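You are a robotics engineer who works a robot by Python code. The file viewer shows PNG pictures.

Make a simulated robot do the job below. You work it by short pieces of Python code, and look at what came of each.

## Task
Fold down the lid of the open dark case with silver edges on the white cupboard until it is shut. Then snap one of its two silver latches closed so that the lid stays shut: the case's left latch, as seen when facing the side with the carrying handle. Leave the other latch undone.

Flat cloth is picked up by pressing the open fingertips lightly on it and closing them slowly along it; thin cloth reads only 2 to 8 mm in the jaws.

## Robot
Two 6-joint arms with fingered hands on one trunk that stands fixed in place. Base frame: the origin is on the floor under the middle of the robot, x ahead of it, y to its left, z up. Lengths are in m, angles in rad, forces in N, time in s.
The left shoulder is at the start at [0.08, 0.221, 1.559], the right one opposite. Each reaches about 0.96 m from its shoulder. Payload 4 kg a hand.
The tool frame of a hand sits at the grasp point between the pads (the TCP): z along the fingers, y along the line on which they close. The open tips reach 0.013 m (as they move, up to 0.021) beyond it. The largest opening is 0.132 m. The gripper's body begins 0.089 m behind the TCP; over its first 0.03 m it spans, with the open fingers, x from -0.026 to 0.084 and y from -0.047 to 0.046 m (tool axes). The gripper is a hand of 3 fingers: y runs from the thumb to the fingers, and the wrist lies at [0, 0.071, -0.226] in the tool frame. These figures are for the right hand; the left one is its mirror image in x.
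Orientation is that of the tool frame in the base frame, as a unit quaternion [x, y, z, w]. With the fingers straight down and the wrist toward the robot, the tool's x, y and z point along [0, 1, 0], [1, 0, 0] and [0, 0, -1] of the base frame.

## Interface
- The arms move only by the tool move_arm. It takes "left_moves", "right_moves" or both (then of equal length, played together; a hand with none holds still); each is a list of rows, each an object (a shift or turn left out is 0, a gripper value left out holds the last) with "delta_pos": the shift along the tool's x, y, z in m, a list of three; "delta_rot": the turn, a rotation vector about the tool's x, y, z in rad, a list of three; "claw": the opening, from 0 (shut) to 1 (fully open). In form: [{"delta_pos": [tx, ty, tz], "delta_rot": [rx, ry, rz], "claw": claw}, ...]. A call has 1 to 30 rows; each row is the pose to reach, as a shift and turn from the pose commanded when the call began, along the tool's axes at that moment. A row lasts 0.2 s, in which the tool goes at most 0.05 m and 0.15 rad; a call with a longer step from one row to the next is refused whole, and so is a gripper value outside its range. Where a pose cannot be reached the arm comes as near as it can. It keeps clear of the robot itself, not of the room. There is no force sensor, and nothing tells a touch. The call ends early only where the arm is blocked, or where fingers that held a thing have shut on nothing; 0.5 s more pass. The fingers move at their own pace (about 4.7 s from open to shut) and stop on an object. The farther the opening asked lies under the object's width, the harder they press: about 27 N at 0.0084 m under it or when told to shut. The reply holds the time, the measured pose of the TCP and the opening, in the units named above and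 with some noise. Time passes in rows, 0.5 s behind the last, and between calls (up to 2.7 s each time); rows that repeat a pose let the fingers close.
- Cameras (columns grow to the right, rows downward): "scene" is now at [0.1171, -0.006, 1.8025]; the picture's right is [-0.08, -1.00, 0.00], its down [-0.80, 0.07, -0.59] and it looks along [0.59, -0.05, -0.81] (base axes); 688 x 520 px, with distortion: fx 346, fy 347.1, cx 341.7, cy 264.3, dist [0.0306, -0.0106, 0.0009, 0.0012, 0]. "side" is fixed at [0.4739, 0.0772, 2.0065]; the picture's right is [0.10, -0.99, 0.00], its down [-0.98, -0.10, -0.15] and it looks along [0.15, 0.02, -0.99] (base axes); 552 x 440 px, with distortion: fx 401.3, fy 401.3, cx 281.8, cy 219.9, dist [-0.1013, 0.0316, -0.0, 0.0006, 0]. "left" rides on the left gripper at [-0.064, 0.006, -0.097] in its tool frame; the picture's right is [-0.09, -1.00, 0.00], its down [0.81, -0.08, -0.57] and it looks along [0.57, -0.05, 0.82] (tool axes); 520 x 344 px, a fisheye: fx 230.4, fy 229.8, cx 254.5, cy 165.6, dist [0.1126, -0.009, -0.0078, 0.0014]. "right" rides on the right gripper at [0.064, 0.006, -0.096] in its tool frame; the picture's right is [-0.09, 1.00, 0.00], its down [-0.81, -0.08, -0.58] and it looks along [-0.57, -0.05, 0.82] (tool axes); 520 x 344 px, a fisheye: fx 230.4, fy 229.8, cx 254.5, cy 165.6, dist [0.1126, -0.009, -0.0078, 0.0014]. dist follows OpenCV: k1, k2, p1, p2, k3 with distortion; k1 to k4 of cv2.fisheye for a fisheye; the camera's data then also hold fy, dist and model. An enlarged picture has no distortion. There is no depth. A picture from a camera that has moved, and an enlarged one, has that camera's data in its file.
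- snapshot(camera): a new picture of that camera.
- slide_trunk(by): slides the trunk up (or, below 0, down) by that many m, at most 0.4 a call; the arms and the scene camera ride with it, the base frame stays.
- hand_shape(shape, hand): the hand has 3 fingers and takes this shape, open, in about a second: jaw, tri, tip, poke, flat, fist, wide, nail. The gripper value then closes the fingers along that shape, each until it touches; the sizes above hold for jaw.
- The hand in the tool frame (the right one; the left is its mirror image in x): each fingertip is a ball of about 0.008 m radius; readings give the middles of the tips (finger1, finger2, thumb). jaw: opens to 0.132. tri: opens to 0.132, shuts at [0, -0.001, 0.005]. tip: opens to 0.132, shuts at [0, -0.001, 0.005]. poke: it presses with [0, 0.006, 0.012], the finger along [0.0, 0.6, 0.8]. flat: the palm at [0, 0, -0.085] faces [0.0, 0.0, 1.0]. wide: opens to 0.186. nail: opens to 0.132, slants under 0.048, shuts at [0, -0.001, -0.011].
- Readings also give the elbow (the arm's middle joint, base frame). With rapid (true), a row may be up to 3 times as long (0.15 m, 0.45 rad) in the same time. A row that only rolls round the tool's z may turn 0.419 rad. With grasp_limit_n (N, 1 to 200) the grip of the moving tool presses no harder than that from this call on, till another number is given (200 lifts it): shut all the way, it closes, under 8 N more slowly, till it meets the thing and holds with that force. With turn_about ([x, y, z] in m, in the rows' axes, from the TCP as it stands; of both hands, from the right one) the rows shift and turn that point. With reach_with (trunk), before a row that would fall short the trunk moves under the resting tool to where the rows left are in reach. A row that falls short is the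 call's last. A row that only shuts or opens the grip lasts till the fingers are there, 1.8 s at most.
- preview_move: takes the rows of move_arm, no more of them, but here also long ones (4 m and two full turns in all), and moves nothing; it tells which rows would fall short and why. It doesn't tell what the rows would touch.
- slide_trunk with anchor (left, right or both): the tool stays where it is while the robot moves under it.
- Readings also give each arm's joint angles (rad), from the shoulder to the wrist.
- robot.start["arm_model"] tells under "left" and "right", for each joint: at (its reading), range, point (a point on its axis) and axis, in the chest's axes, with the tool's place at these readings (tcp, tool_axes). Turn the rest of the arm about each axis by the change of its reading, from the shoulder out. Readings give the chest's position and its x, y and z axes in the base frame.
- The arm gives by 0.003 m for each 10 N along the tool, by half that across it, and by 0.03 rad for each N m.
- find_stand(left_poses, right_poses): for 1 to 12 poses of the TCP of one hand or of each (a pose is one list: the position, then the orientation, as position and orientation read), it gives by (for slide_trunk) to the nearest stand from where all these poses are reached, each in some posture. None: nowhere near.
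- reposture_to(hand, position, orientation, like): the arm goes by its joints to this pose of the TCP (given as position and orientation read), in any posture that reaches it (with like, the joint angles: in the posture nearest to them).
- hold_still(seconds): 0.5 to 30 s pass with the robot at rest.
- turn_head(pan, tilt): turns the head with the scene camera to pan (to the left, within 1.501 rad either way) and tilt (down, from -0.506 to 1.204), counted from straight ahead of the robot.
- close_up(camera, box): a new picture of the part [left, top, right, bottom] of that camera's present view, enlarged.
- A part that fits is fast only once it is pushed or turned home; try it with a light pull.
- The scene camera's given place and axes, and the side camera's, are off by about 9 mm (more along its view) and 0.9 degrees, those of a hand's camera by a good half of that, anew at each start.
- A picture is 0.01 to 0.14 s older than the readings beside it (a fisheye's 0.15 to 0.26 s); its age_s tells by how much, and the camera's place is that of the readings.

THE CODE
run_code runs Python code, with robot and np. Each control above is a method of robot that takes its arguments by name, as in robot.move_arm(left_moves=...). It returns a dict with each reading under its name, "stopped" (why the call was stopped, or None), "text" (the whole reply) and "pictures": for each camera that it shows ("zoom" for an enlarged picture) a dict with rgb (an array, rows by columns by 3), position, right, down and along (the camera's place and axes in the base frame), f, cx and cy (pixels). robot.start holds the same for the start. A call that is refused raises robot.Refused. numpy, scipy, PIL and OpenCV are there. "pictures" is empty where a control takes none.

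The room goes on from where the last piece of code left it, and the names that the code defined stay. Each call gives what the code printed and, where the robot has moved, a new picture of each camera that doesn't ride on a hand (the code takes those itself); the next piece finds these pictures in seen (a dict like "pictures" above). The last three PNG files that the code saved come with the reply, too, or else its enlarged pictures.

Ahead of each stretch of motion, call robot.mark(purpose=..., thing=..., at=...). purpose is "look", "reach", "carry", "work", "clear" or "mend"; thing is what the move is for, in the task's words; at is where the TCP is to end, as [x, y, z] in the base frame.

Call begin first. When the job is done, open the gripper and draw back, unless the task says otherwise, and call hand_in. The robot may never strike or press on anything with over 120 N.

Request:
begin()

```text
The code runs in /workdir/runs/start0.
clock: 0.0
left_position: [0.5697, 0.3995, 0.9418]
left_orientation: [0.707, 0.707, 0.0, 0.0]
left_finger_gap: 0.1321
left_shape: jaw
left_fingertips: [[-0.0118, 0.0736, 0.0051], [0.0124, 0.0745, 0.005], [0.0004, -0.0753, 0.0039]]
left_joint angles: [0.311, 0.658, 0.0, 0.682, -0.216, -2.002, -0.333]
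left_elbow: [0.3276, 0.3009, 1.2869]
right_position: [0.5994, -0.2204, 0.9437]
right_orientation: [0.707, 0.707, -0.001, 0.0]
right_finger_gap: 0.1319
right_shape: jaw
right_fingertips: [[0.0118, 0.0738, 0.0055], [-0.0122, 0.0735, 0.005], [-0.0001, -0.0756, 0.003]]
right_joint angles: [0.0, 0.677, 0.0, 0.649, 0.0, -2.023, 0.0]
right_elbow: [0.3438, -0.2185, 1.2889]
trunk travel left (down, up): [-0.811, 0.029]
chest position: [0.006, 0.0007, 1.559]
chest axes: [[1.0, 0.0, -0.0035], [0.0, 1.0, -0.0005], [0.0035, 0.0005, 1.0]]
head pan, tilt: [-0.084, 0.937]
at 0 s; pictures: scene, side
```

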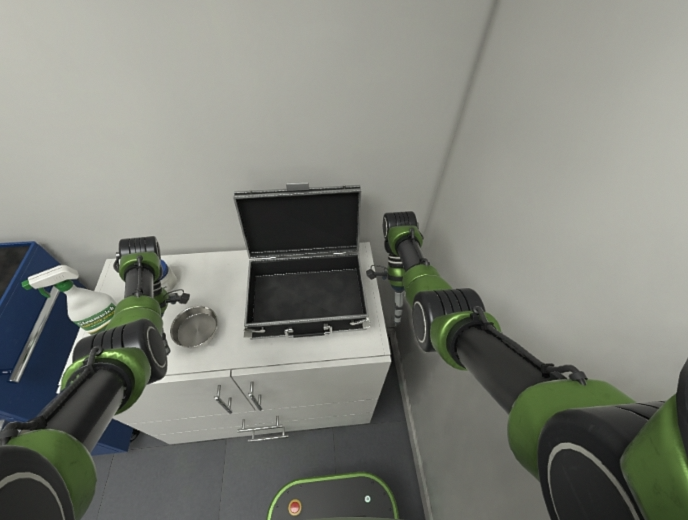

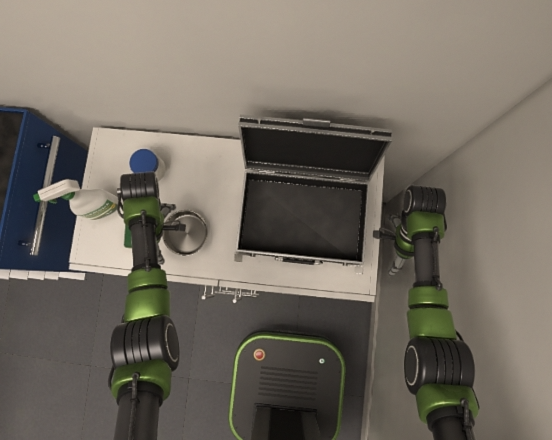

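```python
import json
from PIL import Image
print(robot.start.keys())
for k,v in robot.start.items():
    if k!='pictures': print(k, v)
for k,p in robot.start['pictures'].items():
    print(k,{a:b for a,b in p.items() if a!='rgb'})
Z={}
def zoom(cam,box,name):
    r=robot.close_up(camera=cam,box=box)
    p=r['pictures']['zoom']; Z[name]=p
    Image.fromarray(p['rgb']).save(name+'.png')
    print(name,p['rgb'].shape,{a:b for a,b in p.items() if a!='rgb'})
    return p
zoom('scene',[210,170,410,350],'z1')
zoom('side',[215,100,415,290],'z2')
zoom('scene',[235,290,315,350],'z3')
```

```text
dict_keys(['stopped', 'text', 'clock', 'left_position', 'left_orientation', 'left_finger_gap', 'left_shape', 'left_fingertips', 'left_joint angles', 'left_elbow', 'right_position', 'right_orientation', 'right_finger_gap', 'right_shape', 'right_fingertips', 'right_joint angles', 'right_elbow', 'trunk travel left (down, up)', 'chest position', 'chest axes', 'head pan, tilt', 'pictures', 'arm_model'])
stopped None
text clock: 0.0
left_position: [0.5697, 0.3995, 0.9418]
left_orientation: [0.707, 0.707, 0.0, 0.0]
left_finger_gap: 0.1321
left_shape: jaw
left_fingertips: [[-0.0118, 0.0736, 0.0051], [0.0124, 0.0745, 0.005], [0.0004, -0.0753, 0.0039]]
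left_joint angles: [0.311, 0.658, 0.0, 0.682, -0.216, -2.002, -0.333]
left_elbow: [0.3276, 0.3009, 1.2869]
right_position: [0.5994, -0.2204, 0.9437]
right_orientation: [0.707, 0.707, -0.001, 0.0]
right_finger_gap: 0.1319
right_shape: jaw
right_fingertips: [[0.0118, 0.0738, 0.0055], [-0.0122, 0.0735, 0.005], [-0.0001, -0.0756, 0.003]]
right_joint angles: [0.0, 0.677, 0.0, 0.649, 0.0, -2.023, 0.0]
right_elbow: [0.3438, -0.2185, 1.2889]
trunk travel left (down, up): [-0.811, 0.029]
chest position: [0.006, 0.0007, 1.559]
chest axes: [[1.0, 0.0, -0.0035], [0.0, 1.0, -0.0005], [0.0035, 0.0005, 1.0]]
head pan, tilt: [-0.084, 0.937]
clock 0.0
left_position [0.5697, 0.3995, 0.9418]
left_orientation [0.707, 0.707, 0.0, 0.0]
left_finger_gap 0.1321
left_shape jaw
left_fingertips [[-0.0118, 0.0736, 0.0051], [0.0124, 0.0745, 0.005], [0.0004, -0.0753, 0.0039]]
left_joint angles [0.311, 0.658, 0.0, 0.682, -0.216, -2.002, -0.333]
left_elbow [0.3276, 0.3009, 1.2869]
right_position [0.5994, -0.2204, 0.9437]
right_orientation [0.707, 0.707, -0.001, 0.0]
right_finger_gap 0.1319
right_shape jaw
right_fingertips [[0.0118, 0.0738, 0.0055], [-0.0122, 0.0735, 0.005], [-0.0001, -0.0756, 0.003]]
right_joint angles [0.0, 0.677, 0.0, 0.649, 0.0, -2.023, 0.0]
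right_elbow [0.3438, -0.2185, 1.2889]
trunk travel left (down, up) [-0.811, 0.029]
chest position [0.006, 0.0007, 1.559]
chest axes [[1.0, 0.0, -0.0035], [0.0, 1.0, -0.0005], [0.0035, 0.0005, 1.0]]
head pan, tilt [-0.084, 0.937]
arm_model {'left': {'at': [0.30997, 0.65729, 0.0, 0.6826, -0.21694, -2.00277, -0.33283], 'range': [[-1.8675, 1.8675], [-1.15192, 2.16421], [0.0, 0.0], [0.03491, 2.56563], [-2.86234, 2.86234], [-2.00713, 2.00713], [-3.00197, 3.00197]], 'point': [[0.0742, 0.22, 0.1041], [0.0746, 0.2201, 0.0005], [0.1403, 0.2411, -0.0883], [0.3223, 0.2993, -0.2723], [0.4157, 0.3291, -0.3339], [0.6315, 0.3982, -0.3864], [0.5868, 0.3983, -0.4403]], 'axis': [[-0.0035, -0.0005, 1.0], [0.3051, -0.9523, 0.0006], [0.0, 0.0, 0.0], [0.3051, -0.9523, 0.0006], [-0.9278, -0.2971, 0.2255], [0.2518, -0.9449, -0.2091], [0.6383, -0.0003, 0.7698]], 'slides': [False, False, False, False, False, False, False], 'tcp': [0.5621, 0.3983, -0.6124], 'tool_axes': [[-0.0002, 1.0, 0.0005], [1.0, 0.0002, 0.0058], [0.0058, 0.0005, -1.0]]}, 'right': {'at': [0.0, 0.67684, 0.0, 0.64944, -0.00035, -2.02231, 0.0], 'range': [[-1.8675, 1.8675], [-1.15192, 2.16421], [0.0, 0.0], [0.03491, 2.56563], [-2.86234, 2.86234], [-2.00713, 2.00713], [-3.00197, 3.00197]], 'point': [[0.0742, -0.2216, 0.1039], [0.0746, -0.2216, 0.0003], [0.1453, -0.2216, -0.0872], [0.3399, -0.2215, -0.2673], [0.4372, -0.2214, -0.3303], [0.663, -0.2214, -0.3858], [0.6183, -0.2214, -0.4397]], 'axis': [[0.0035, 0.0005, -1.0], [0.0001, -1.0, -0.0005], [0.0, 0.0, 0.0], [0.0001, -1.0, -0.0005], [0.9711, 0.0002, -0.2387], [0.0001, -1.0, -0.0002], [-0.6384, 0.0001, -0.7697]], 'slides': [False, False, False, False, False, False, False], 'tcp': [0.5936, -0.2213, -0.6118], 'tool_axes': [[-0.0001, 1.0, 0.0002], [1.0, 0.0001, 0.0057], [0.0057, 0.0002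, -1.0]]}}
scene {'position': array([ 0.1171, -0.006 ,  1.8025]), 'right': array([-8.390e-02, -9.965e-01,  8.000e-04]), 'down': array([-0.8049,  0.0673, -0.5896]), 'along': array([ 0.5875, -0.0501, -0.8077]), 'f': 346.0, 'cx': 341.7, 'cy': 264.3, 'fy': 347.1, 'dist': array([ 0.0306, -0.0106,  0.0009,  0.0012,  0.    ]), 'model': 'radial', 'age_s': 0.023}
right {'position': array([ 0.6062, -0.1562,  1.0391]), 'right': array([ 0.9959, -0.091 , -0.0016]), 'down': array([-0.0734, -0.8139,  0.5765]), 'along': array([-0.0538, -0.5739, -0.8171]), 'f': 230.4, 'cx': 254.5, 'cy': 165.6, 'fy': 229.8, 'dist': array([ 0.1126, -0.009 , -0.0078,  0.0014]), 'model': 'fisheye', 'age_s': 0.229}
left {'position': array([0.5743, 0.3354, 1.0363]), 'right': array([-9.958e-01, -9.220e-02, -5.000e-04]), 'down': array([-0.0757,  0.8148,  0.5747]), 'along': array([-0.0526,  0.5723, -0.8184]), 'f': 230.4, 'cx': 254.5, 'cy': 165.6, 'fy': 229.8, 'dist': array([ 0.1126, -0.009 , -0.0078,  0.0014]), 'model': 'fisheye', 'age_s': 0.225}
side {'position': array([0.4739, 0.0772, 2.0065]), 'right': array([ 0.1034, -0.9946,  0.    ]), 'down': array([-0.9835, -0.1022, -0.1494]), 'along': array([ 0.1486,  0.0155, -0.9888]), 'f': 401.3, 'cx': 281.8, 'cy': 219.9, 'fy': 401.3, 'dist': array([-0.1013,  0.0316, -0.    ,  0.0006,  0.    ]), 'model': 'radial', 'age_s': 0.03}
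z1 (516, 688, 3) {'position': array([ 0.1171, -0.006 ,  1.8025]), 'right': array([-8.390e-02, -9.965e-01,  8.000e-04]), 'down': array([-0.8049,  0.0673, -0.5896]), 'along': array([ 0.5875, -0.0501, -0.8077]), 'f': 997.0, 'cx': 434.9, 'cy': 270.3, 'age_s': 0.023}
z2 (443, 552, 3) {'position': array([0.4739, 0.0772, 2.0065]), 'right': array([ 0.1034, -0.9946,  0.    ]), 'down': array([-0.9835, -0.1022, -0.1494]), 'along': array([ 0.1486,  0.0155, -0.9888]), 'f': 919.1, 'cx': 197.9, 'cy': 279.9, 'age_s': 0.03}
z3 (516, 688, 3) {'position': array([ 0.1171, -0.006 ,  1.8025]), 'right': array([-8.390e-02, -9.965e-01,  8.000e-04]), 'down': array([-0.8049,  0.0673, -0.5896]), 'along': array([ 0.5875, -0.0501, -0.8077]), 'f': 2982.1, 'cx': 917.7, 'cy': -219.4, 'age_s': 0.023}
at 0 s; pictures: z1.png, z2.png, z3.png
```

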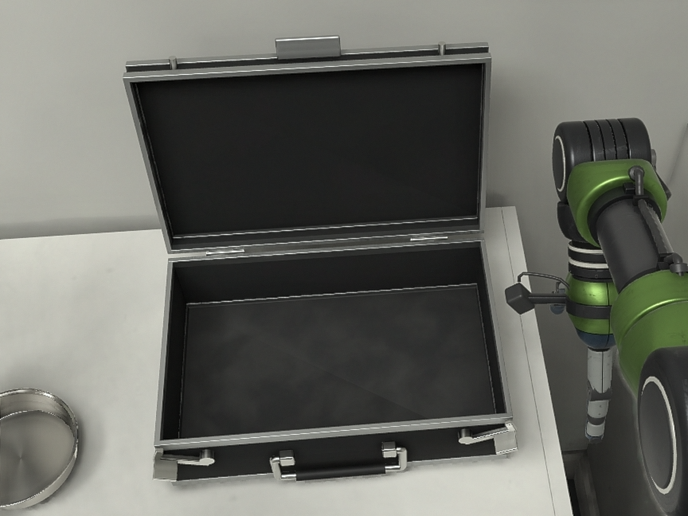

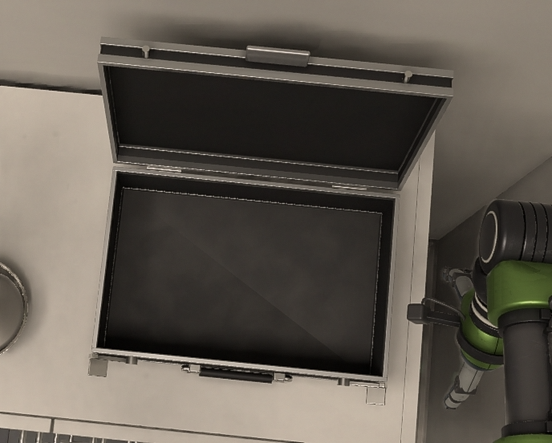

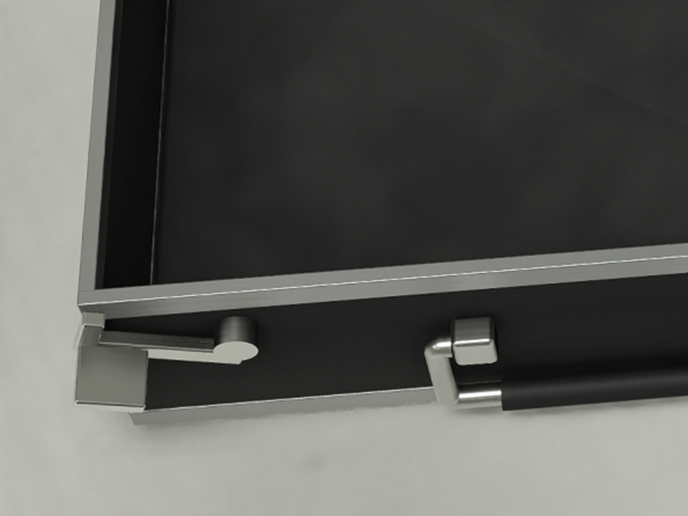

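```python
zoom('scene',[238,312,278,342],'z4')
zoom('scene',[340,305,380,335],'z5')
zoom('side',[226,238,266,270],'z6')
```

```text
z4 (516, 688, 3) {'position': array([ 0.1171, -0.006 ,  1.8025]), 'right': array([-8.390e-02, -9.965e-01,  8.000e-04]), 'down': array([-0.8049,  0.0673, -0.5896]), 'along': array([ 0.5875, -0.0501, -0.8077]), 'f': 5472.6, 'cx': 1664.5, 'cy': -727.6, 'age_s': 0.023}
z5 (516, 688, 3) {'position': array([ 0.1171, -0.006 ,  1.8025]), 'right': array([-8.390e-02, -9.965e-01,  8.000e-04]), 'down': array([-0.8049,  0.0673, -0.5896]), 'along': array([ 0.5875, -0.0501, -0.8077]), 'f': 5472.6, 'cx': 54.7, 'cy': -618.7, 'age_s': 0.023}
z6 (443, 552, 3) {'position': array([0.4739, 0.0772, 2.0065]), 'right': array([ 0.1034, -0.9946,  0.    ]), 'down': array([-0.9835, -0.1022, -0.1494]), 'along': array([ 0.1486,  0.0155, -0.9888]), 'f': 5514.6, 'cx': 769.3, 'cy': -248.5, 'age_s': 0.03}
at 0 s; pictures: z4.png, z5.png, z6.png
```

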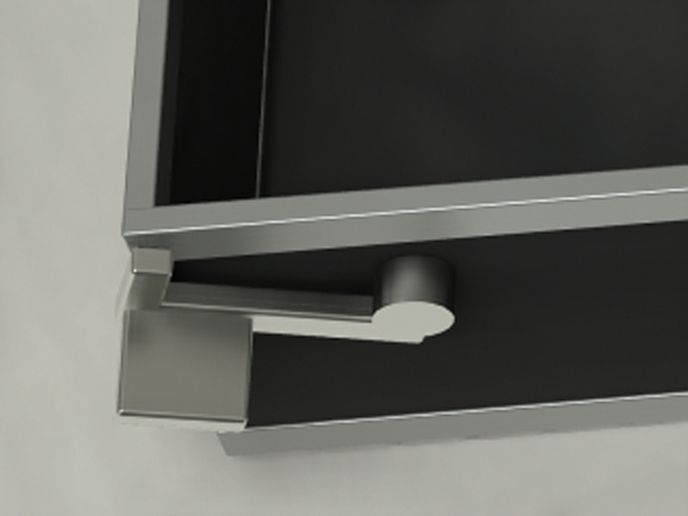

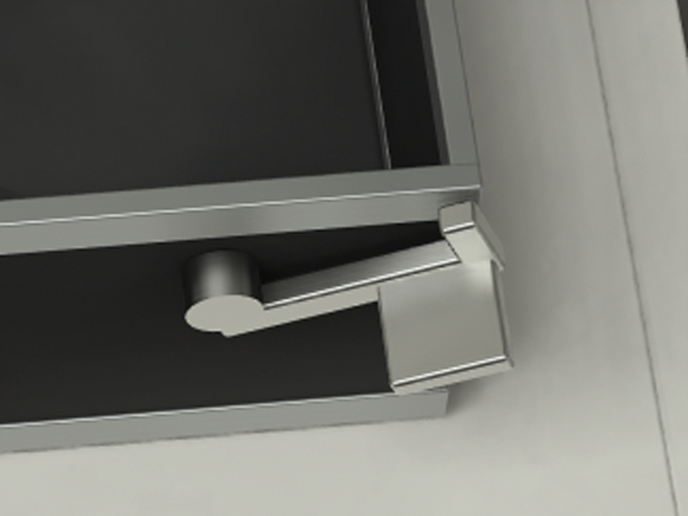

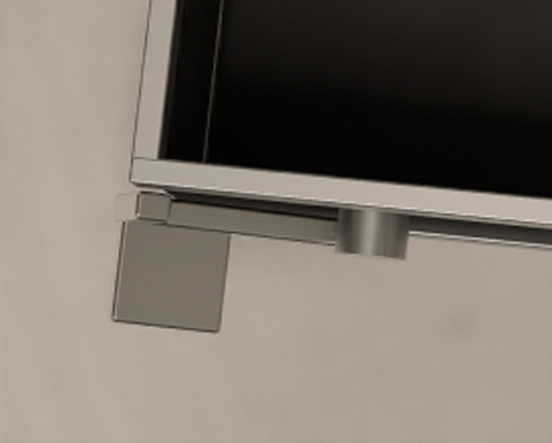

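```python
zoom('scene',[228,170,318,215],'z7')
r=robot.snapshot(camera='right'); Z['r0']=r['pictures']['right']; Image.fromarray(Z['r0']['rgb']).resize((1040,688),Image.LANCZOS).save('r0.png')
r=robot.snapshot(camera='left'); Z['l0']=r['pictures']['left']; Image.fromarray(Z['l0']['rgb']).resize((1040,688),Image.LANCZOS).save('l0.png')
```

```text
z7 (516, 688, 3) {'position': array([ 0.1171, -0.006 ,  1.8025]), 'right': array([-8.390e-02, -9.965e-01,  8.000e-04]), 'down': array([-0.8049,  0.0673, -0.5896]), 'along': array([ 0.5875, -0.0501, -0.8077]), 'f': 2652.8, 'cx': 869.5, 'cy': 805.7, 'age_s': 0.023}
at 0 s; pictures: z7.png, r0.png, l0.png
```

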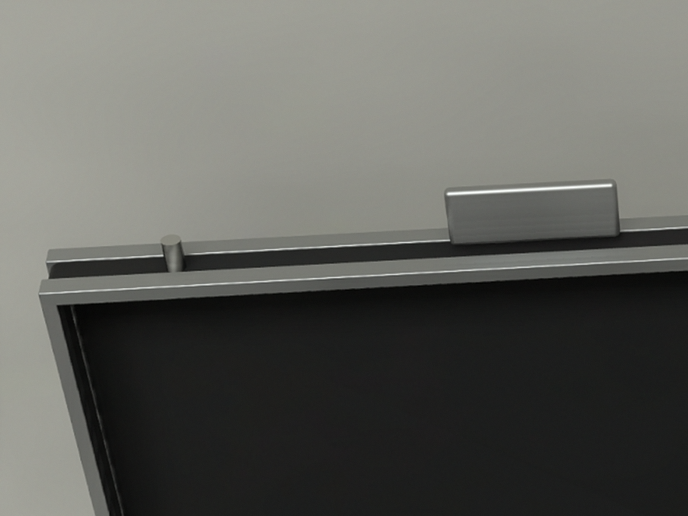

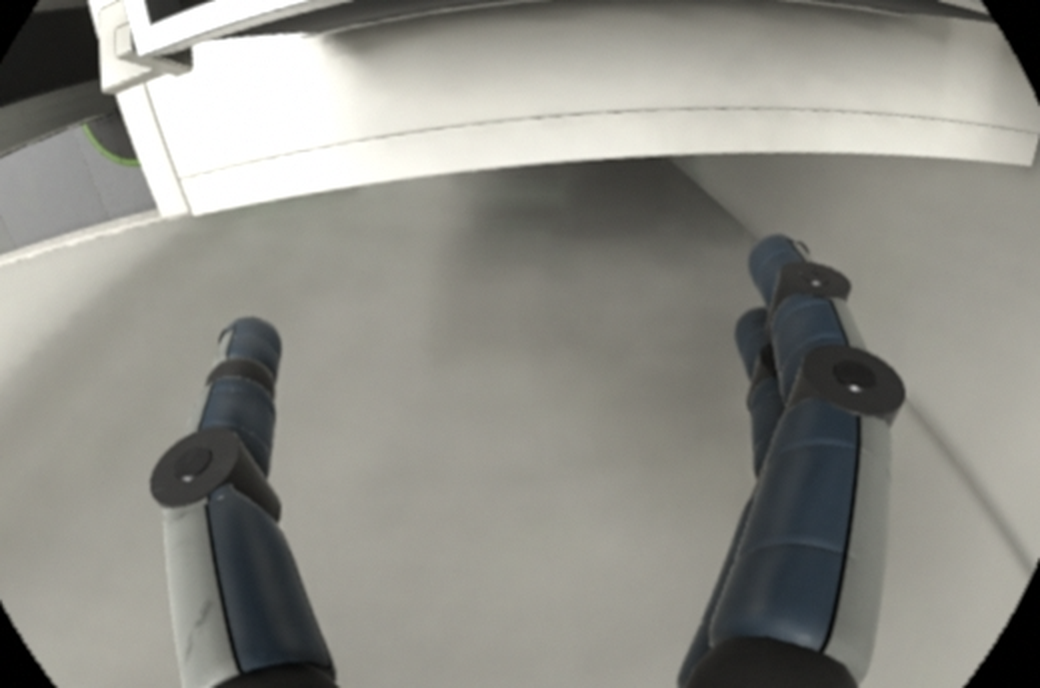

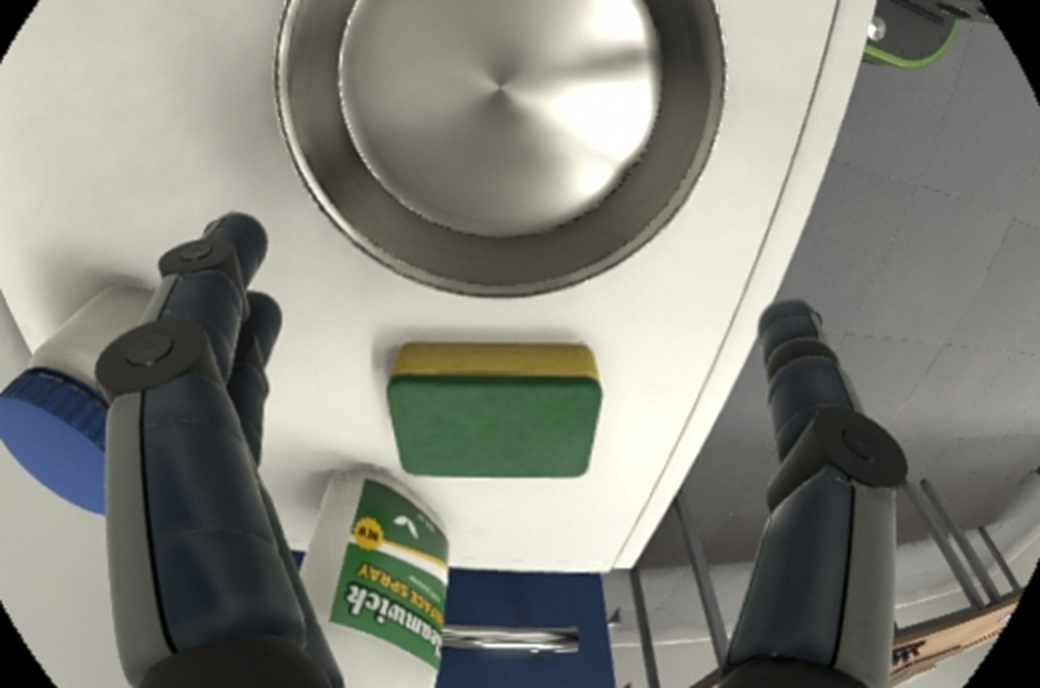

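```python
import cv2
from scipy.spatial.transform import Rotation as Rot
from scipy.optimize import least_squares
np.set_printoptions(precision=4,suppress=True,linewidth=160)
def camR(p): return np.array([p['right'],p['down'],p['along']]).T
def ray(p,uv):
    K=np.array([[p['f'],0,p['cx']],[0,p.get('fy',p['f']),p['cy']],[0,0,1.]])
    uv=np.array(uv,float).reshape(1,1,2)
    if p.get('model')=='fisheye': xy=cv2.fisheye.undistortPoints(uv,K,np.array(p['dist'],float))[0,0]
    elif p.get('model')=='radial': xy=cv2.undistortPoints(uv,K,np.array(p['dist'],float))[0,0]
    else: xy=(uv[0,0]-[p['cx'],p['cy']])/p['f']
    d=camR(p)@np.array([xy[0],xy[1],1.]); return np.array(p['position']),d/np.linalg.norm(d)
def proj(p,X):
    X=np.atleast_2d(X); c=(X-p['position'])@camR(p)
    fx=p['f']; fy=p.get('fy',fx)
    if p.get('model')=='fisheye':
        r=np.hypot(c[:,0],c[:,1]); th=np.arctan2(r,c[:,2]); k=p['dist']
        td=th*(1+k[0]*th**2+k[1]*th**4+k[2]*th**6+k[3]*th**8)
        x=c[:,0]/r*td; y=c[:,1]/r*td
    else:
        x=c[:,0]/c[:,2]; y=c[:,1]/c[:,2]
        if p.get('model')=='radial':
            k1,k2,p1,p2,k3=p['dist']; r2=x*x+y*y; s=1+k1*r2+k2*r2**2+k3*r2**3
            x,y=x*s+2*p1*x*y+p2*(r2+2*x*x), y*s+p1*(r2+2*y*y)+2*p2*x*y
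    return np.c_[fx*x+p['cx'],fy*y+p['cy']]
def tri(obs):
    A=np.zeros((3,3)); b=np.zeros(3); rs=[]
    for p,uv in obs:
        o,d=ray(p,uv); M=np.eye(3)-np.outer(d,d); A+=M; b+=M@o; rs.append((o,M))
    X=np.linalg.solve(A,b); return X,[round(float(np.linalg.norm(M@(X-o))),4) for o,M in rs]
def onz(p,uv,z):
    o,d=ray(p,uv); return o+d*(z-o[2])/d[2]
pts={'FL':((154,442),(93,349)),'FR':((512,417),(388,378)),'BL':((168,257),(113,166)),'BR':((484,241),(400,195)),
'lidL':((123,77),(98,60)),'lidR':((491,57),(452,93)),'lidLo':((126,63),(101,39)),'lidRo':((488,43),(454,71)),'cupBR':((514,206),(436,130))}
for k,(a,b) in pts.items(): print(k,*tri([(Z['z1'],a),(Z['z2'],b)]))
zoom('side',[232,105,322,185],'z8')
zoom('side',[312,110,402,190],'z9')
zoom('scene',[330,230,430,335],'z10')
```

```text
FL [0.5359 0.2038 0.9985] [0.0045, 0.0045]
FR [ 0.5385 -0.1192  0.9911] [0.0068, 0.0068]
BL [0.7446 0.207  0.9952] [0.0049, 0.0049]
BR [ 0.747  -0.1181  0.9855] [0.0076, 0.0076]
lidL [0.7891 0.2068 1.1978] [0.0041, 0.0041]
lidR [ 0.792  -0.1191  1.1953] [0.0056, 0.0056]
lidLo [0.8111 0.2071 1.1942] [0.0042, 0.0042]
lidRo [ 0.8144 -0.1197  1.1923] [0.0062, 0.0062]
cupBR [ 0.8535 -0.1698  0.9105] [0.0091, 0.0091]
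z8 (443, 552, 3) {'position': array([0.4739, 0.0772, 2.0065]), 'right': array([ 0.1034, -0.9946,  0.    ]), 'down': array([-0.9835, -0.1022, -0.1494]), 'along': array([ 0.1486,  0.0155, -0.9888]), 'f': 2190.7, 'cx': 302.8, 'cy': 633.3, 'age_s': 0.03}
z9 (443, 552, 3) {'position': array([0.4739, 0.0772, 2.0065]), 'right': array([ 0.1034, -0.9946,  0.    ]), 'down': array([-0.9835, -0.1022, -0.1494]), 'along': array([ 0.1486,  0.0155, -0.9888]), 'f': 2174.2, 'cx': -136.7, 'cy': 605.2, 'age_s': 0.03}
z10 (516, 688, 3) {'position': array([ 0.1171, -0.006 ,  1.8025]), 'right': array([-0.0839, -0.9965,  0.0008]), 'down': array([-0.8049,  0.0673, -0.5896]), 'along': array([ 0.5875, -0.0501, -0.8077]), 'f': 1708.9, 'cx': 155.3, 'cy': 168.6, 'age_s': 0.023}
at 0 s; pictures: z8.png, z9.png, z10.png
```

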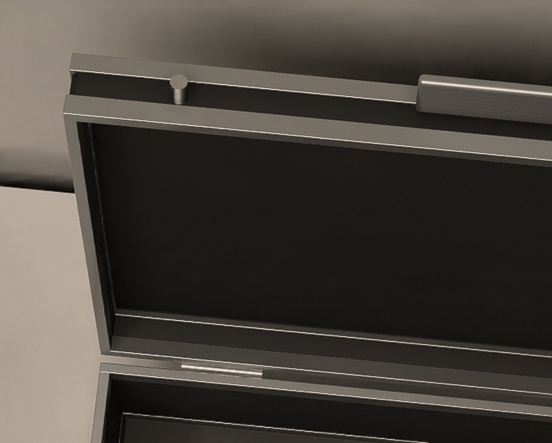

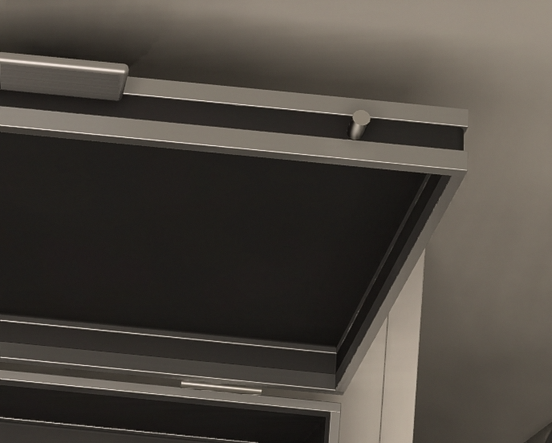

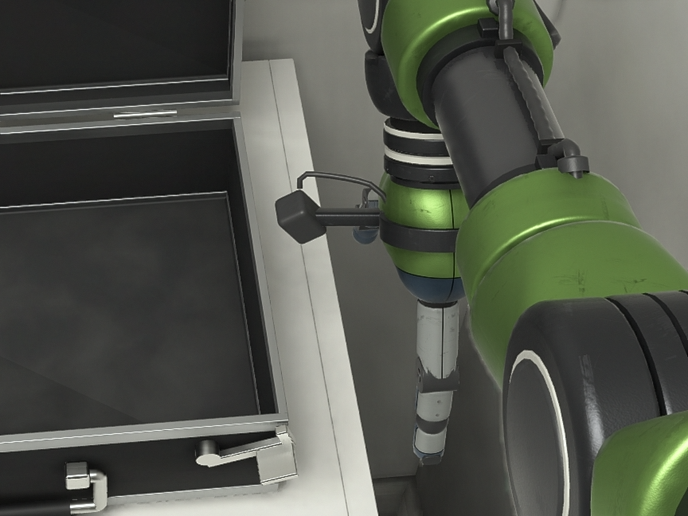

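```python
zoom('side',[335,215,425,310],'z11')
zoom('scene',[335,285,435,370],'z12')
zoom('right',[20,0,160,120],'z13')
```

```text
z11 (443, 552, 3) {'position': array([0.4739, 0.0772, 2.0065]), 'right': array([ 0.1034, -0.9946,  0.    ]), 'down': array([-0.9835, -0.1022, -0.1494]), 'along': array([ 0.1486,  0.0155, -0.9888]), 'f': 1839.9, 'cx': -180.1, 'cy': 22.4, 'age_s': 0.03}
z12 (516, 688, 3) {'position': array([ 0.1171, -0.006 ,  1.8025]), 'right': array([-0.0839, -0.9965,  0.0008]), 'down': array([-0.8049,  0.0673, -0.5896]), 'along': array([ 0.5875, -0.0501, -0.8077]), 'f': 2114.9, 'cx': 80.2, 'cy': -125.7, 'age_s': 0.023}
z13 (520, 520, 3) {'position': array([ 0.6062, -0.1562,  1.0391]), 'right': array([ 0.9959, -0.091 , -0.0016]), 'down': array([-0.0734, -0.8139,  0.5765]), 'along': array([-0.0538, -0.5739, -0.8171]), 'f': 416.2, 'cx': 698.7, 'cy': 550.6, 'age_s': 0.229}
at 0 s; pictures: z11.png, z12.png, z13.png
```

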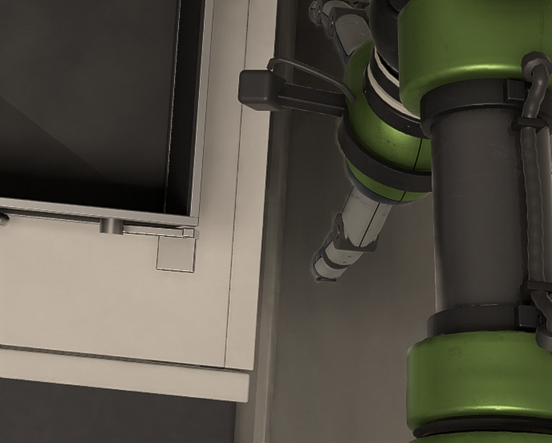

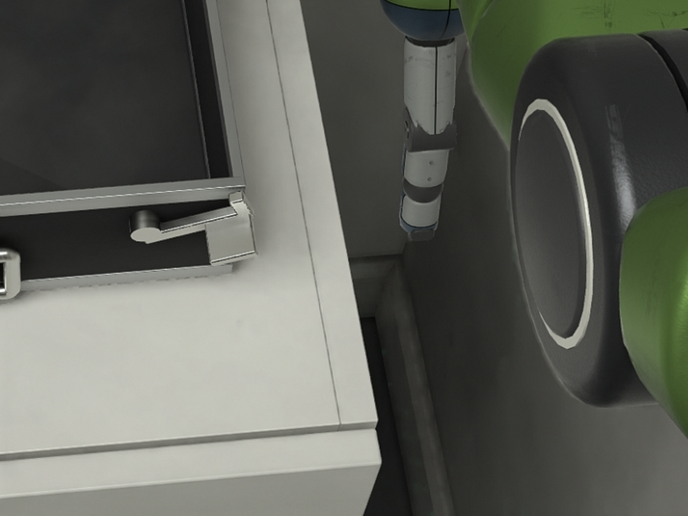

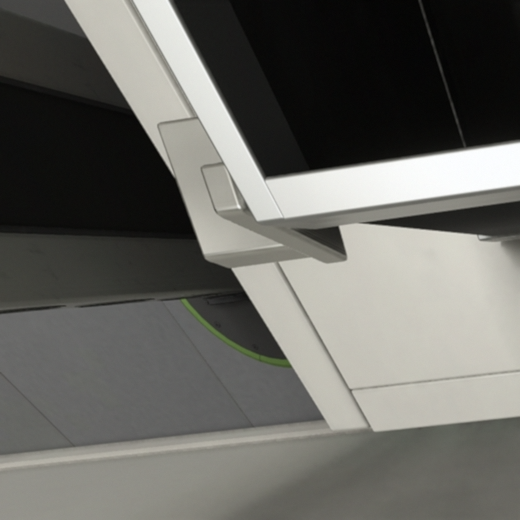

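```python
zoom('side',[55,110,225,290],'z14')
zoom('scene',[50,240,250,400],'z15')
zoom('scene',[290,170,380,265],'z16')
```

```text
z14 (443, 552, 3) {'position': array([0.4739, 0.0772, 2.0065]), 'right': array([ 0.1034, -0.9946,  0.    ]), 'down': array([-0.9835, -0.1022, -0.1494]), 'along': array([ 0.1486,  0.0155, -0.9888]), 'f': 951.1, 'cx': 623.0, 'cy': 270.7, 'age_s': 0.03}
z15 (516, 688, 3) {'position': array([ 0.1171, -0.006 ,  1.8025]), 'right': array([-0.0839, -0.9965,  0.0008]), 'down': array([-0.8049,  0.0673, -0.5896]), 'along': array([ 0.5875, -0.0501, -0.8077]), 'f': 1125.6, 'cx': 960.6, 'cy': 78.8, 'age_s': 0.023}
z16 (516, 688, 3) {'position': array([ 0.1171, -0.006 ,  1.8025]), 'right': array([-0.0839, -0.9965,  0.0008]), 'down': array([-0.8049,  0.0673, -0.5896]), 'along': array([ 0.5875, -0.0501, -0.8077]), 'f': 1887.9, 'cx': 380.6, 'cy': 511.9, 'age_s': 0.023}
at 0 s; pictures: z14.png, z15.png, z16.png
```

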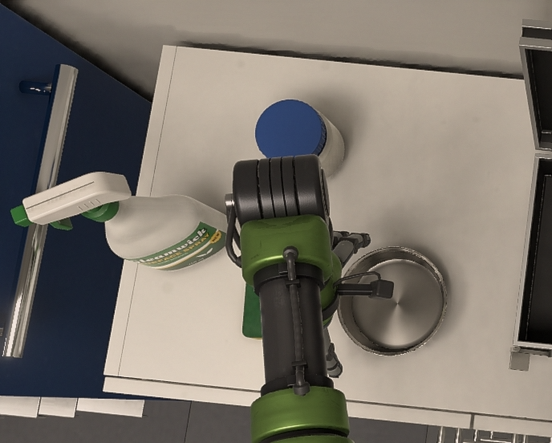

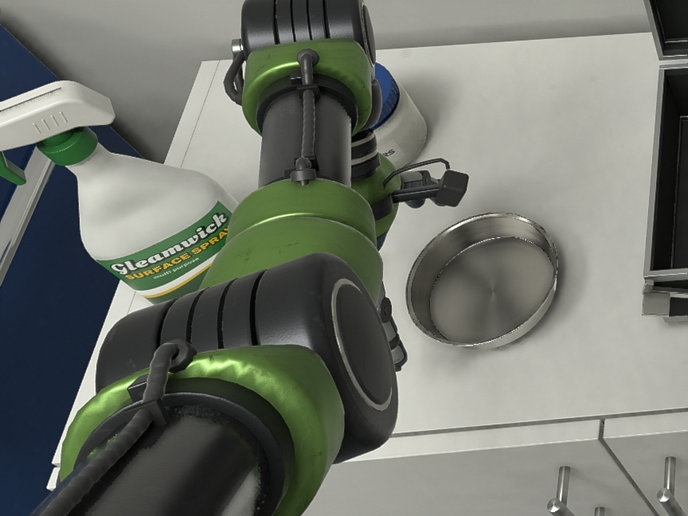

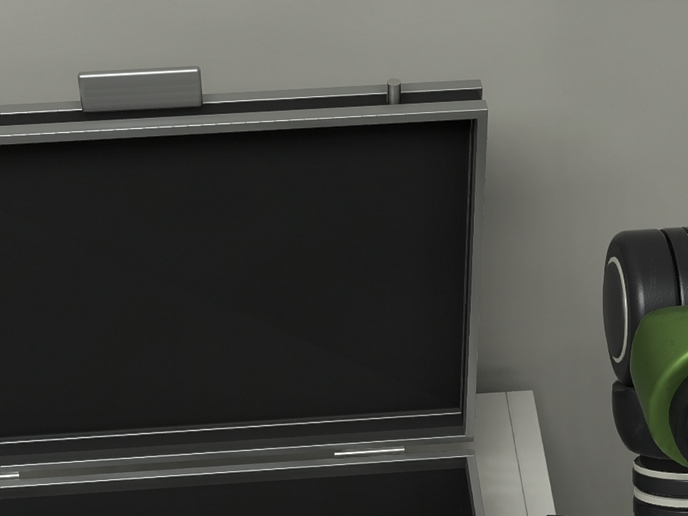

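```python
camof={'z1':'scene','z2':'side','z3':'scene','z4':'scene','z5':'scene','z6':'side','z7':'scene','z8':'side','z9':'side','z10':'scene','z11':'side','z12':'scene','z13':'right','z14':'side','z15':'scene','z16':'scene','r0':'right','l0':'left'}
OBS={
'FL':[('z4',(122,236)),('z6',(132,181))],
'FR':[('z5',(480,186)),('z11',(198,225)),('z13',(257,221))],
'BL':[('z8',(100,363)),('z1',(168,257.5))],
'BR':[('z9',(340,403)),('z16',(473,449))],
'lidL':[('z7',(39,294)),('z8',(63,113))],
'lidR':[('z16',(487,109)),('z9',(466,170))],
'lidLo':[('z7',(48,250)),('z8',(72,54))],
'lidRo':[('z16',(481,80)),('z9',(469,110))],
'pinL':[('z7',(171,240)),('z8',(179,81))],
'pinR':[('z16',(394,82)),('z9',(361,118))],
'tabL':[('z7',(445,190)),('z8',(420,78))],
'tabR':[('z7',(616,182)),('z9',(128,67))],
'hRl':[('z9',(181,383.5)),('z16',(335,454))],
'hRr':[('z9',(261,392)),('z16',(405,450))],
'hLr':[('z8',(262,374)),('z16',(19,475))],
'cFR':[('z12',(377,421)),('z11',(252,369)),('z13',(374,431))],
'cFRs':[('z12',(340,424)),('z11',(224,366)),('z13',(352,390))],
'cBR':[('z16',(532,391)),('r0',(515.3,82.3))],
'cBL':[('z14',(163,45)),('z15',(202,61))],
'cFL':[('z14',(104,375)),('z15',(52,462)),('l0',(305.8,284.8))],
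'bowl':[('z14',(396,302)),('z15',(493,293)),('l0',(249.3,43.3))],
'thumbR':[('z12',(418,226)),('z11',(324,268))],
'plLo':[('z4',(118,412)),('z6',(113,319))],
'plLi':[('z4',(246,419)),('z6',(219,331))],
'plRi':[('z5',(394,386)),('z11',(157,267)),('z13',(159,124))],
'plRo':[('z5',(507,358)),('z11',(193,271)),('z13',(205,256))],
'camR':[('z11',(260,89)),('z10',(300,216))],
'camL':[('z14',(382,289)),('z15',(452,188))],
'hookL':[('z4',(152,261)),('z6',(153,206))],
}
cams=['scene','side','right','left']
def corr(p,c):
    q=dict(p); R=camR(p); q['position']=np.array(p['position'])+R@c[:3]
    R2=R@Rot.from_rotvec(c[3:]).as_matrix(); q['right'],q['down'],q['along']=R2.T; return q
S=robot.start
KNOWN={'thumbR':(np.array(S['right_position'])+Rot.from_quat(S['right_orientation']).apply(S['right_fingertips'][2]),0.003),
'camR':(Z['r0']['position']-0.011*Z['r0']['along'],0.005),'camL':(Z['l0']['position']-0.011*Z['l0']['along'],0.005)}
LEVEL=[['FL','FR','BL','BR'],['lidL','lidR'],['lidLo','lidRo'],['pinL','pinR'],['hRl','hRr','hLr'],['cFR','cFRs','cBR','cBL','cFL']]
def solve():
    names=list(OBS)
    x0=np.r_[np.zeros(24),np.concatenate([tri([(Z[a],b) for a,b in OBS[n]])[0] for n in names])]
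    def res(x):
        C={c:x[6*i:6*i+6] for i,c in enumerate(cams)}; P={n:x[24+3*i:27+3*i] for i,n in enumerate(names)}
        r=[]
        for c in cams:
            s=1 if c in('scene','side') else .55
            r+=list(C[c][:3]/(np.array([.005,.005,.008])*s))+list(C[c][3:]/(0.009*s))
        CC={a:corr(Z[a],C[camof[a]]) for a in camof}
        for n in names:
            for a,uv in OBS[n]:
                r+=list((proj(CC[a],P[n])[0]-uv)/max(1.,Z[a]['f']/2000,2 if (camof[a] in('left','right') and 'model' not in Z[a]) else 0))
        for n,(X,s) in KNOWN.items(): r+=list((P[n]-X)/s)
        for L in LEVEL:
            z=np.array([P[n][2] for n in L]); r+=list((z-z.mean())/0.0007)
        return np.array(r)
    s=least_squares(res,x0,loss='soft_l1')
    x=s.x; C={c:x[6*i:6*i+6] for i,c in enumerate(cams)}; P={n:x[24+3*i:27+3*i] for i,n in enumerate(names)}
    cov=np.linalg.inv(s.jac.T@s.jac); sd=np.sqrt(np.diag(cov))
    print('cost',s.cost)
    for c in cams: print(c,C[c])
    for i,n in enumerate(names): print(n,P[n],sd[24+3*i:27+3*i],[np.round(proj(corr(Z[a],C[camof[a]]),P[n])[0]-uv,1).tolist() for a,uv in OBS[n]])
    return C,P
C,P=solve(); print(KNOWN)
```

```text
cost 15.218998486322803
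scene [ 0.0084  0.007  -0.0119 -0.0033  0.0159 -0.0044]
side [ 0.007  -0.0026  0.0013 -0.0031  0.0021 -0.0026]
right [ 0.0004 -0.0035 -0.0019  0.0002 -0.0027  0.0044]
left [-0.0011  0.0004 -0.0003 -0.0003  0.0011 -0.0026]
FL [0.5369 0.1963 0.9565] [0.0018 0.0024 0.0034] [[0.9, -1.0], [-1.3, 1.0]]
FR [ 0.5392 -0.1411  0.9567] [0.0018 0.0021 0.0033] [[2.1, 0.4], [-0.3, -0.2], [0.0, -0.4]]
BL [0.7554 0.1979 0.9567] [0.0022 0.0025 0.0034] [[0.1, -0.2], [-0.1, 0.4]]
BR [ 0.7575 -0.1394  0.9566] [0.0022 0.0023 0.0034] [[-0.4, 0.1], [0.4, -0.1]]
lidL [0.7979 0.1983 1.1735] [0.0024 0.0026 0.0033] [[-0.4, -0.4], [0.3, 0.2]]
lidR [ 0.8    -0.139   1.1739] [0.0024 0.0023 0.0034] [[0.1, 0.4], [-0.1, -0.3]]
lidLo [0.8248 0.1986 1.1689] [0.0025 0.0026 0.0033] [[0.1, -0.1], [-0.1, 0.0]]
lidRo [ 0.8271 -0.1397  1.1689] [0.0025 0.0024 0.0034] [[0.3, -0.0], [-0.3, -0.0]]
pinL [0.8129 0.1532 1.1813] [0.0024 0.0025 0.0033] [[-0.2, -0.4], [0.1, 0.2]]
pinR [ 0.814  -0.0942  1.1817] [0.0024 0.0023 0.0034] [[0.1, 0.3], [-0.1, -0.2]]
tabL [0.8203 0.0588 1.191 ] [0.0024 0.0024 0.0034] [[-0.2, 0.1], [0.2, -0.0]]
tabR [0.8218 0.0001 1.1897] [0.0024 0.0023 0.0034] [[-0.3, 0.1], [0.2, -0.0]]
hRl [ 0.7587 -0.0602  0.958 ] [0.0022 0.0022 0.0036] [[-0.1, -0.1], [0.1, 0.1]]
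hRr [ 0.7586 -0.1001  0.9579] [0.0022 0.0022 0.0036] [[0.2, -0.0], [-0.2, 0.1]]
hLr [0.7578 0.1179 0.9579] [0.0022 0.0023 0.0036] [[-0.1, 0.1], [0.1, -0.2]]
cFR [ 0.461  -0.2     0.8619] [0.002  0.0023 0.0036] [[-0.1, 0.2], [0.1, -0.2], [-0.0, 0.0]]
cFRs [ 0.461  -0.1827  0.8618] [0.002  0.0022 0.0036] [[0.3, 0.1], [-0.0, -0.4], [-0.6, -0.4]]
cBR [ 0.8747 -0.1969  0.8618] [0.0033 0.0026 0.0036] [[-0.2, 0.0], [-0.1, 0.4]]
cBL [0.8698 0.6916 0.8618] [0.0039 0.0051 0.0037] [[-0.1, 0.2], [0.1, -0.2]]
cFL [0.456  0.6893 0.8618] [0.0031 0.0048 0.0036] [[-0.2, -0.9], [0.1, 0.3], [0.5, -0.0]]
bowl [0.5778 0.3523 0.8663] [0.0024 0.0029 0.0049] [[0.8, 0.7], [-0.4, -0.0], [-0.3, 0.1]]
thumbR [ 0.5233 -0.2199  0.9356] [0.0019 0.0023 0.0037] [[-0.3, -0.3], [0.4, 0.3]]
plLo [0.5113 0.1982 0.9421] [0.0019 0.0024 0.0038] [[0.1, -0.0], [-0.2, 0.0]]
plLi [0.5114 0.1783 0.9352] [0.0019 0.0023 0.0038] [[-0.4, 0.1], [0.5, -0.1]]
plRi [ 0.5134 -0.1239  0.9349] [0.0018 0.0021 0.0034] [[0.1, -1.3], [-0.2, 0.8], [0.2, -0.1]]
plRo [ 0.5135 -0.1431  0.942 ] [0.0018 0.0021 0.0033] [[0.1, -0.3], [-0.4, 0.0], [-0.0, 0.3]]
camR [ 0.6066 -0.1478  1.0585] [0.0018 0.0022 0.0036] [[0.8, -0.2], [-0.7, 0.4]]
camL [0.5737 0.3229 1.0547] [0.0023 0.003  0.0042] [[-0.4, -0.5], [0.2, 0.4]]
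hookL [0.533  0.1918 0.9538] [0.0019 0.0024 0.0037] [[-0.3, 0.1], [0.4, -0.1]]
{'thumbR': (array([ 0.5238, -0.2205,  0.9408]), 0.003), 'camR': (array([ 0.6068, -0.1499,  1.0481]), 0.005), 'camL': (array([0.5749, 0.3291, 1.0453]), 0.005)}
at 0 s; pictures: none, as the robot has not moved
```

```python
AM=S['arm_model']; CH=np.array(S['chest position']); CA=np.array(S['chest axes']).T
def fk(q,hand='left',full=False):
    m=AM[hand]; R=np.eye(3); t=np.zeros(3); pts=[]
    for i in range(7):
        a=np.array(m['axis'][i]); p=np.array(m['point'][i]); pts.append(CH+CA@(R@p+t))
        if i==2: continue
        Ri=Rot.from_rotvec(a/np.linalg.norm(a)*(q[i]-m['at'][i])).as_matrix()
        t=R@(p-Ri@p)+t; R=R@Ri
    X=CH+CA@(R@np.array(m['tcp'])+t); Rt=CA@R@np.array(m['tool_axes']).T
    return (X,Rt,pts) if full else (X,Rt)
print(fk(S['left_joint angles']),S['left_position'])
def ik(X,R,q0,hand='left'):
    idx=[0,1,3,4,5,6]; q=np.array(q0,float)
    def res(v):
        q[idx]=v; x,r=fk(q,hand); return np.r_[x-X,0.3*Rot.from_matrix(r@R.T).as_rotvec()]
    lo=np.array([-3,-3,0.22,-4,-3,-4.]); hi=np.array([3,3,3,4,3,4.])
    s=least_squares(res,np.clip(q[idx],lo+.05,hi-.05),bounds=(lo,hi)); q[idx]=s.x
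    return q.copy(),float(np.linalg.norm(s.fun))
R0=np.array([[0,1,0],[1,0,0],[0,0,-1.]]).T
def Ry(d): return Rot.from_euler('y',d,degrees=True).as_matrix()
def Rx(d): return Rot.from_euler('x',d,degrees=True).as_matrix()
def Rz(d): return Rot.from_euler('z',d,degrees=True).as_matrix()
H=np.array([0.758,0.029,0.958])
def lidpt(th,r,n,y=0):
    t=np.radians(th); return H+r*np.array([-np.cos(t),0,np.sin(t)])+n*np.array([np.sin(t),0,np.cos(t)])+[0,y,0]
q0=S['left_joint angles']
for th in [100.8,80,60,30,0]:
    for beta in [0,25,45]:
        out=[]
        for phi in [-30,-15,0,15,25,35,45,55]:
            R=Ry(-(90-th))@Rx(-beta)@Ry(-phi)@R0
            q,e=ik(lidpt(th,0.233,0.021),R,q0)
            out.append(f"{phi}:{'X' if e>1e-3 else '%.2f/%.2f'%(q[3],q[5])}")
        print(th,beta,' '.join(out))
# finger joints in the tool frame
Rr=Rot.from_quat(S['right_orientation']).as_matrix(); Xr=np.array(S['right_position'])
for n,uv,x in [('th_tip',(250,342),0),('th_d',(238,373),.009),('th_m',(190,465),.012),('f_tip',(778,262),.012),('f_d',(815,279),.021),('f_m',(855,375),.024)]:
    o,d=ray(corr(Z['r0'],C['right']),np.array(uv)/2-.25); o=Rr.T@(o-Xr); d=Rr.T@d
    print(n,o+d*(x-o[0])/d[0])
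sc=corr(S['pictures']['scene'],C['scene']); sd=corr(S['pictures']['side'],C['side'])
print('corner floor',onz(corr(Z['z12'],C['scene']),(376,318),0), 'side wall',onz(sd,(362,400),0))
print('corner line',[onz(sc,(470,90),z) for z in (1.3,1.35,1.4)],[onz(sd,(500,113),z) for z in (1.0,1.1,1.2)])
```

```text
(array([0.5662, 0.3991, 0.9446]), array([[-0.0012,  1.    ,  0.0034],
       [ 1.    ,  0.0012, -0.0008],
       [-0.0008,  0.0034, -1.    ]])) [0.5697, 0.3995, 0.9418]
100.8 0 -30:X -15:X 0:X 15:X 25:X 35:X 45:0.45/-1.69 55:0.86/-1.71
100.8 25 -30:X -15:X 0:X 15:X 25:X 35:X 45:0.71/-1.71 55:0.99/-1.63
100.8 45 -30:X -15:X 0:X 15:X 25:X 35:X 45:0.74/-1.63 55:1.01/-1.52
80 0 -30:X -15:X 0:X 15:0.98/-2.13 25:1.21/-2.06 35:1.38/-1.95 45:1.50/-1.79 55:1.58/-1.61
80 25 -30:X -15:X 0:0.46/-2.07 15:1.07/-2.08 25:1.29/-1.98 35:1.45/-1.84 45:1.56/-1.67 55:1.63/-1.47
80 45 -30:X -15:X 0:X 15:0.97/-2.00 25:1.20/-1.89 35:1.37/-1.74 45:1.49/-1.56 55:1.57/-1.35
60 0 -30:0.73/-2.38 -15:1.18/-2.36 0:1.47/-2.23 15:1.67/-2.03 25:1.76/-1.86 35:1.81/-1.65 45:1.82/-1.43 55:1.80/-1.19
60 25 -30:0.78/-2.38 -15:1.22/-2.32 0:1.51/-2.17 15:1.71/-1.93 25:1.80/-1.74 35:1.85/-1.52 45:1.86/-1.27 55:1.83/-1.00
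60 45 -30:0.60/-2.31 -15:1.09/-2.28 0:1.38/-2.11 15:1.58/-1.88 25:1.67/-1.69 35:1.73/-1.47 45:1.75/-1.23 55:1.73/-0.97
30 0 -30:1.70/-2.17 -15:1.84/-1.92 0:1.91/-1.62 15:1.88/-1.28 25:1.82/-1.06 35:1.73/-0.85 45:1.60/-0.70 55:1.44/-0.63
30 25 -30:1.73/-2.15 -15:1.87/-1.87 0:1.94/-1.52 15:1.92/-1.12 25:1.86/-0.83 35:1.76/-0.54 45:1.63/-0.25 55:1.47/0.07
30 45 -30:1.63/-2.14 -15:1.76/-1.89 0:1.81/-1.59 15:1.78/-1.26 25:1.72/-1.04 35:1.63/-0.83 45:1.51/-0.66 55:1.35/-0.59
0 0 -30:1.70/-1.31 -15:1.62/-1.00 0:1.45/-0.75 15:1.19/-0.67 25:0.94/-0.76 35:0.50/1.00 45:X 55:X
0 25 -30:1.75/-1.25 -15:1.68/-0.84 0:1.53/-0.40 15:1.27/0.08 25:1.04/0.38 35:0.68/0.75 45:X 55:X
0 45 -30:1.70/-1.30 -15:1.63/-0.98 0:1.46/-0.71 15:1.20/-0.62 25:0.95/-0.72 35:0.53/-0.97 45:X 55:X
th_tip [ 0.     -0.0769  0.0074]
th_d [ 0.009  -0.0627 -0.019 ]
th_m [ 0.012  -0.0565 -0.0494]
f_tip [0.012  0.0736 0.0074]
f_d [ 0.021   0.0676 -0.0174]
f_m [ 0.024   0.0545 -0.0504]
corner floor [ 0.8841 -0.3861  0.    ] side wall [-0.0633 -0.3823  0.    ]
corner line [array([ 1.0491, -0.4723,  1.3   ]), array([ 0.9561, -0.4271,  1.35  ]), array([ 0.863, -0.382,  1.4  ])] [array([ 0.9832, -0.4788,  1.    ]), array([ 0.9329, -0.4242,  1.1   ]), array([ 0.8826, -0.3696,  1.2   ])]
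at 0 s; pictures: none, as the robot has not moved
```

```python
def Rlid(th,beta,phi): return Ry(-(90-th))@Rx(beta)@Ry(-phi)@R0
qr0=S['right_joint angles']
for th in [100.8,90,80,60,40,20,0]:
    for beta in [45,60,70]:
        out=[]
        for phi in [-30,-15,0,15,25,35,42,50]:
            R=Rlid(th,beta,phi)
            X=lidpt(th,0.2335,0.008,0.011)+R[:,1]*0.019-R[:,2]*0.005
            q,e=ik(X,R,qr0,'right')
            out.append(f"{phi}:{'X' if e>1e-3 else '%.2f/%.2f/%.2f/%.2f'%(q[3],q[4],q[5],q[6])}")
        print(th,beta,' '.join(out))
zoom('side',[298,110,338,135],'z17')
zoom('scene',[280,175,316,200],'z18')
```

```text
100.8 45 -30:X -15:X 0:X 15:X 25:X 35:X 42:0.59/0.79/-1.59/0.25 50:0.89/0.75/-1.54/0.37
100.8 60 -30:X -15:X 0:X 15:X 25:X 35:X 42:0.56/1.05/-1.52/0.16 50:0.87/1.01/-1.44/0.30
100.8 70 -30:X -15:X 0:X 15:X 25:X 35:X 42:0.45/1.23/-1.48/0.04 50:0.82/1.19/-1.38/0.23
90 45 -30:X -15:X 0:X 15:X 25:0.67/0.82/-1.79/0.15 35:1.02/0.80/-1.72/0.27 42:1.18/0.77/-1.63/0.32 50:1.31/0.71/-1.51/0.36
90 60 -30:X -15:X 0:X 15:X 25:0.49/1.04/-1.73/-0.05 35:0.92/1.05/-1.64/0.14 42:1.10/1.03/-1.54/0.20 50:1.24/0.99/-1.41/0.26
90 70 -30:X -15:X 0:X 15:X 25:X 35:0.81/1.22/-1.60/0.01 42:1.00/1.21/-1.49/0.10 50:1.17/1.18/-1.35/0.17
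80 45 -30:X -15:X 0:X 15:0.93/0.81/-1.93/0.12 25:1.19/0.80/-1.82/0.19 35:1.37/0.77/-1.68/0.24 42:1.47/0.73/-1.56/0.27 50:1.55/0.68/-1.41/0.29
80 60 -30:X -15:X 0:X 15:0.74/1.01/-1.87/-0.09 25:1.05/1.04/-1.76/0.02 35:1.25/1.03/-1.61/0.09 42:1.36/1.02/-1.48/0.12 50:1.45/0.99/-1.32/0.15
80 70 -30:X -15:X 0:X 15:0.46/1.11/-1.83/-0.31 25:0.89/1.19/-1.74/-0.12 35:1.13/1.21/-1.58/-0.04 42:1.25/1.21/-1.45/-0.00 50:1.35/1.20/-1.29/0.02
60 45 -30:X -15:1.00/0.65/-2.19/-0.09 0:1.34/0.71/-2.04/-0.00 15:1.57/0.72/-1.81/0.03 25:1.67/0.71/-1.63/0.03 35:1.74/0.70/-1.41/0.03 42:1.76/0.69/-1.24/0.02 50:1.76/0.68/-1.03/0.01
60 60 -30:X -15:0.78/0.74/-2.13/-0.38 0:1.16/0.88/-2.01/-0.24 15:1.40/0.95/-1.79/-0.19 25:1.50/0.98/-1.61/-0.19 35:1.57/1.01/-1.41/-0.20 42:1.60/1.04/-1.25/-0.23 50:1.61/1.08/-1.06/-0.27
60 70 -30:X -15:0.48/0.75/-2.06/-0.64 0:0.97/0.96/-2.00/-0.43 15:1.23/1.09/-1.80/-0.36 25:1.34/1.15/-1.63/-0.35 35:1.42/1.21/-1.45/-0.36 42:1.46/1.25/-1.30/-0.39 50:1.48/1.32/-1.13/-0.44
40 45 -30:1.35/0.45/-2.21/-0.21 -15:1.58/0.52/-2.02/-0.18 0:1.73/0.57/-1.76/-0.19 15:1.80/0.62/-1.44/-0.24 25:1.80/0.68/-1.19/-0.29 35:1.76/0.76/-0.93/-0.37 42:1.71/0.86/-0.75/-0.46 50:1.63/1.05/-0.54/-0.64
40 60 -30:1.21/0.50/-2.19/-0.51 -15:1.42/0.64/-2.02/-0.46 0:1.56/0.76/-1.79/-0.46 15:1.61/0.88/-1.52/-0.52 25:1.61/0.99/-1.32/-0.60 35:1.58/1.12/-1.11/-0.71 42:1.53/1.26/-0.97/-0.83 50:1.47/1.46/-0.83/-1.01
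40 70 -30:1.08/0.52/-2.16/-0.71 -15:1.27/0.71/-2.02/-0.65 0:1.39/0.86/-1.82/-0.65 15:1.44/1.02/-1.59/-0.70 25:1.44/1.14/-1.42/-0.78 35:1.41/1.29/-1.26/-0.88 42:1.37/1.42/-1.15/-0.99 50:1.31/1.61/-1.03/-1.14
20 45 -30:1.67/0.27/-1.87/-0.32 -15:1.76/0.36/-1.58/-0.36 0:1.77/0.49/-1.23/-0.45 15:1.69/0.70/-0.87/-0.64 25:1.58/0.96/-0.66/-0.88 35:1.44/1.42/-0.50/-1.32 42:1.31/1.86/-0.48/-1.75 50:1.14/2.33/-0.57/-2.21
20 60 -30:1.57/0.35/-1.88/-0.62 -15:1.63/0.51/-1.64/-0.68 0:1.62/0.70/-1.37/-0.80 15:1.52/0.96/-1.12/-1.01 25:1.41/1.21/-0.98/-1.22 35:1.26/1.51/-0.90/-1.50 42:1.13/1.76/-0.89/-1.73 50:0.95/2.05/-0.94/-2.00
20 70 -30:1.47/0.39/-1.89/-0.82 -15:1.51/0.58/-1.69/-0.88 0:1.48/0.80/-1.48/-1.00 15:1.37/1.06/-1.28/-1.19 25:1.25/1.28/-1.19/-1.37 35:1.09/1.53/-1.13/-1.59 42:0.95/1.73/-1.13/-1.77 50:0.73/1.97/-1.18/-1.99
0 45 -30:1.65/0.13/-1.29/-0.38 -15:1.61/0.29/-0.93/-0.52 0:1.46/0.65/-0.58/-0.87 15:1.21/1.55/-0.43/-1.76 25:0.96/2.17/-0.57/-2.38 35:0.51/2.53/-0.89/-2.77 42:X 50:X
0 60 -30:1.59/0.23/-1.34/-0.74 -15:1.53/0.49/-1.07/-0.94 0:1.37/0.87/-0.86/-1.30 15:1.09/1.41/-0.80/-1.83 25:0.80/1.79/-0.89/-2.22 35:X 42:X 50:X
0 70 -30:1.53/0.28/-1.39/-0.96 -15:1.45/0.56/-1.18/-1.17 0:1.26/0.92/-1.04/-1.49 15:0.96/1.35/-1.01/-1.91 25:0.59/1.65/-1.08/-2.26 35:X 42:X 50:X
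z17 (443, 552, 3) {'position': array([0.4739, 0.0772, 2.0065]), 'right': array([ 0.1034, -0.9946,  0.    ]), 'down': array([-0.9835, -0.1022, -0.1494]), 'along': array([ 0.1486,  0.0155, -0.9888]), 'f': 5478.7, 'cx': -222.1, 'cy': 1560.5, 'age_s': 0.03}
z18 (516, 688, 3) {'position': array([ 0.1171, -0.006 ,  1.8025]), 'right': array([-0.0839, -0.9965,  0.0008]), 'down': array([-0.8049,  0.0673, -0.5896]), 'along': array([ 0.5875, -0.0501, -0.8077]), 'f': 5472.6, 'cx': 1034.4, 'cy': 1467.6, 'age_s': 0.023}
at 0 s; pictures: z17.png, z18.png
```

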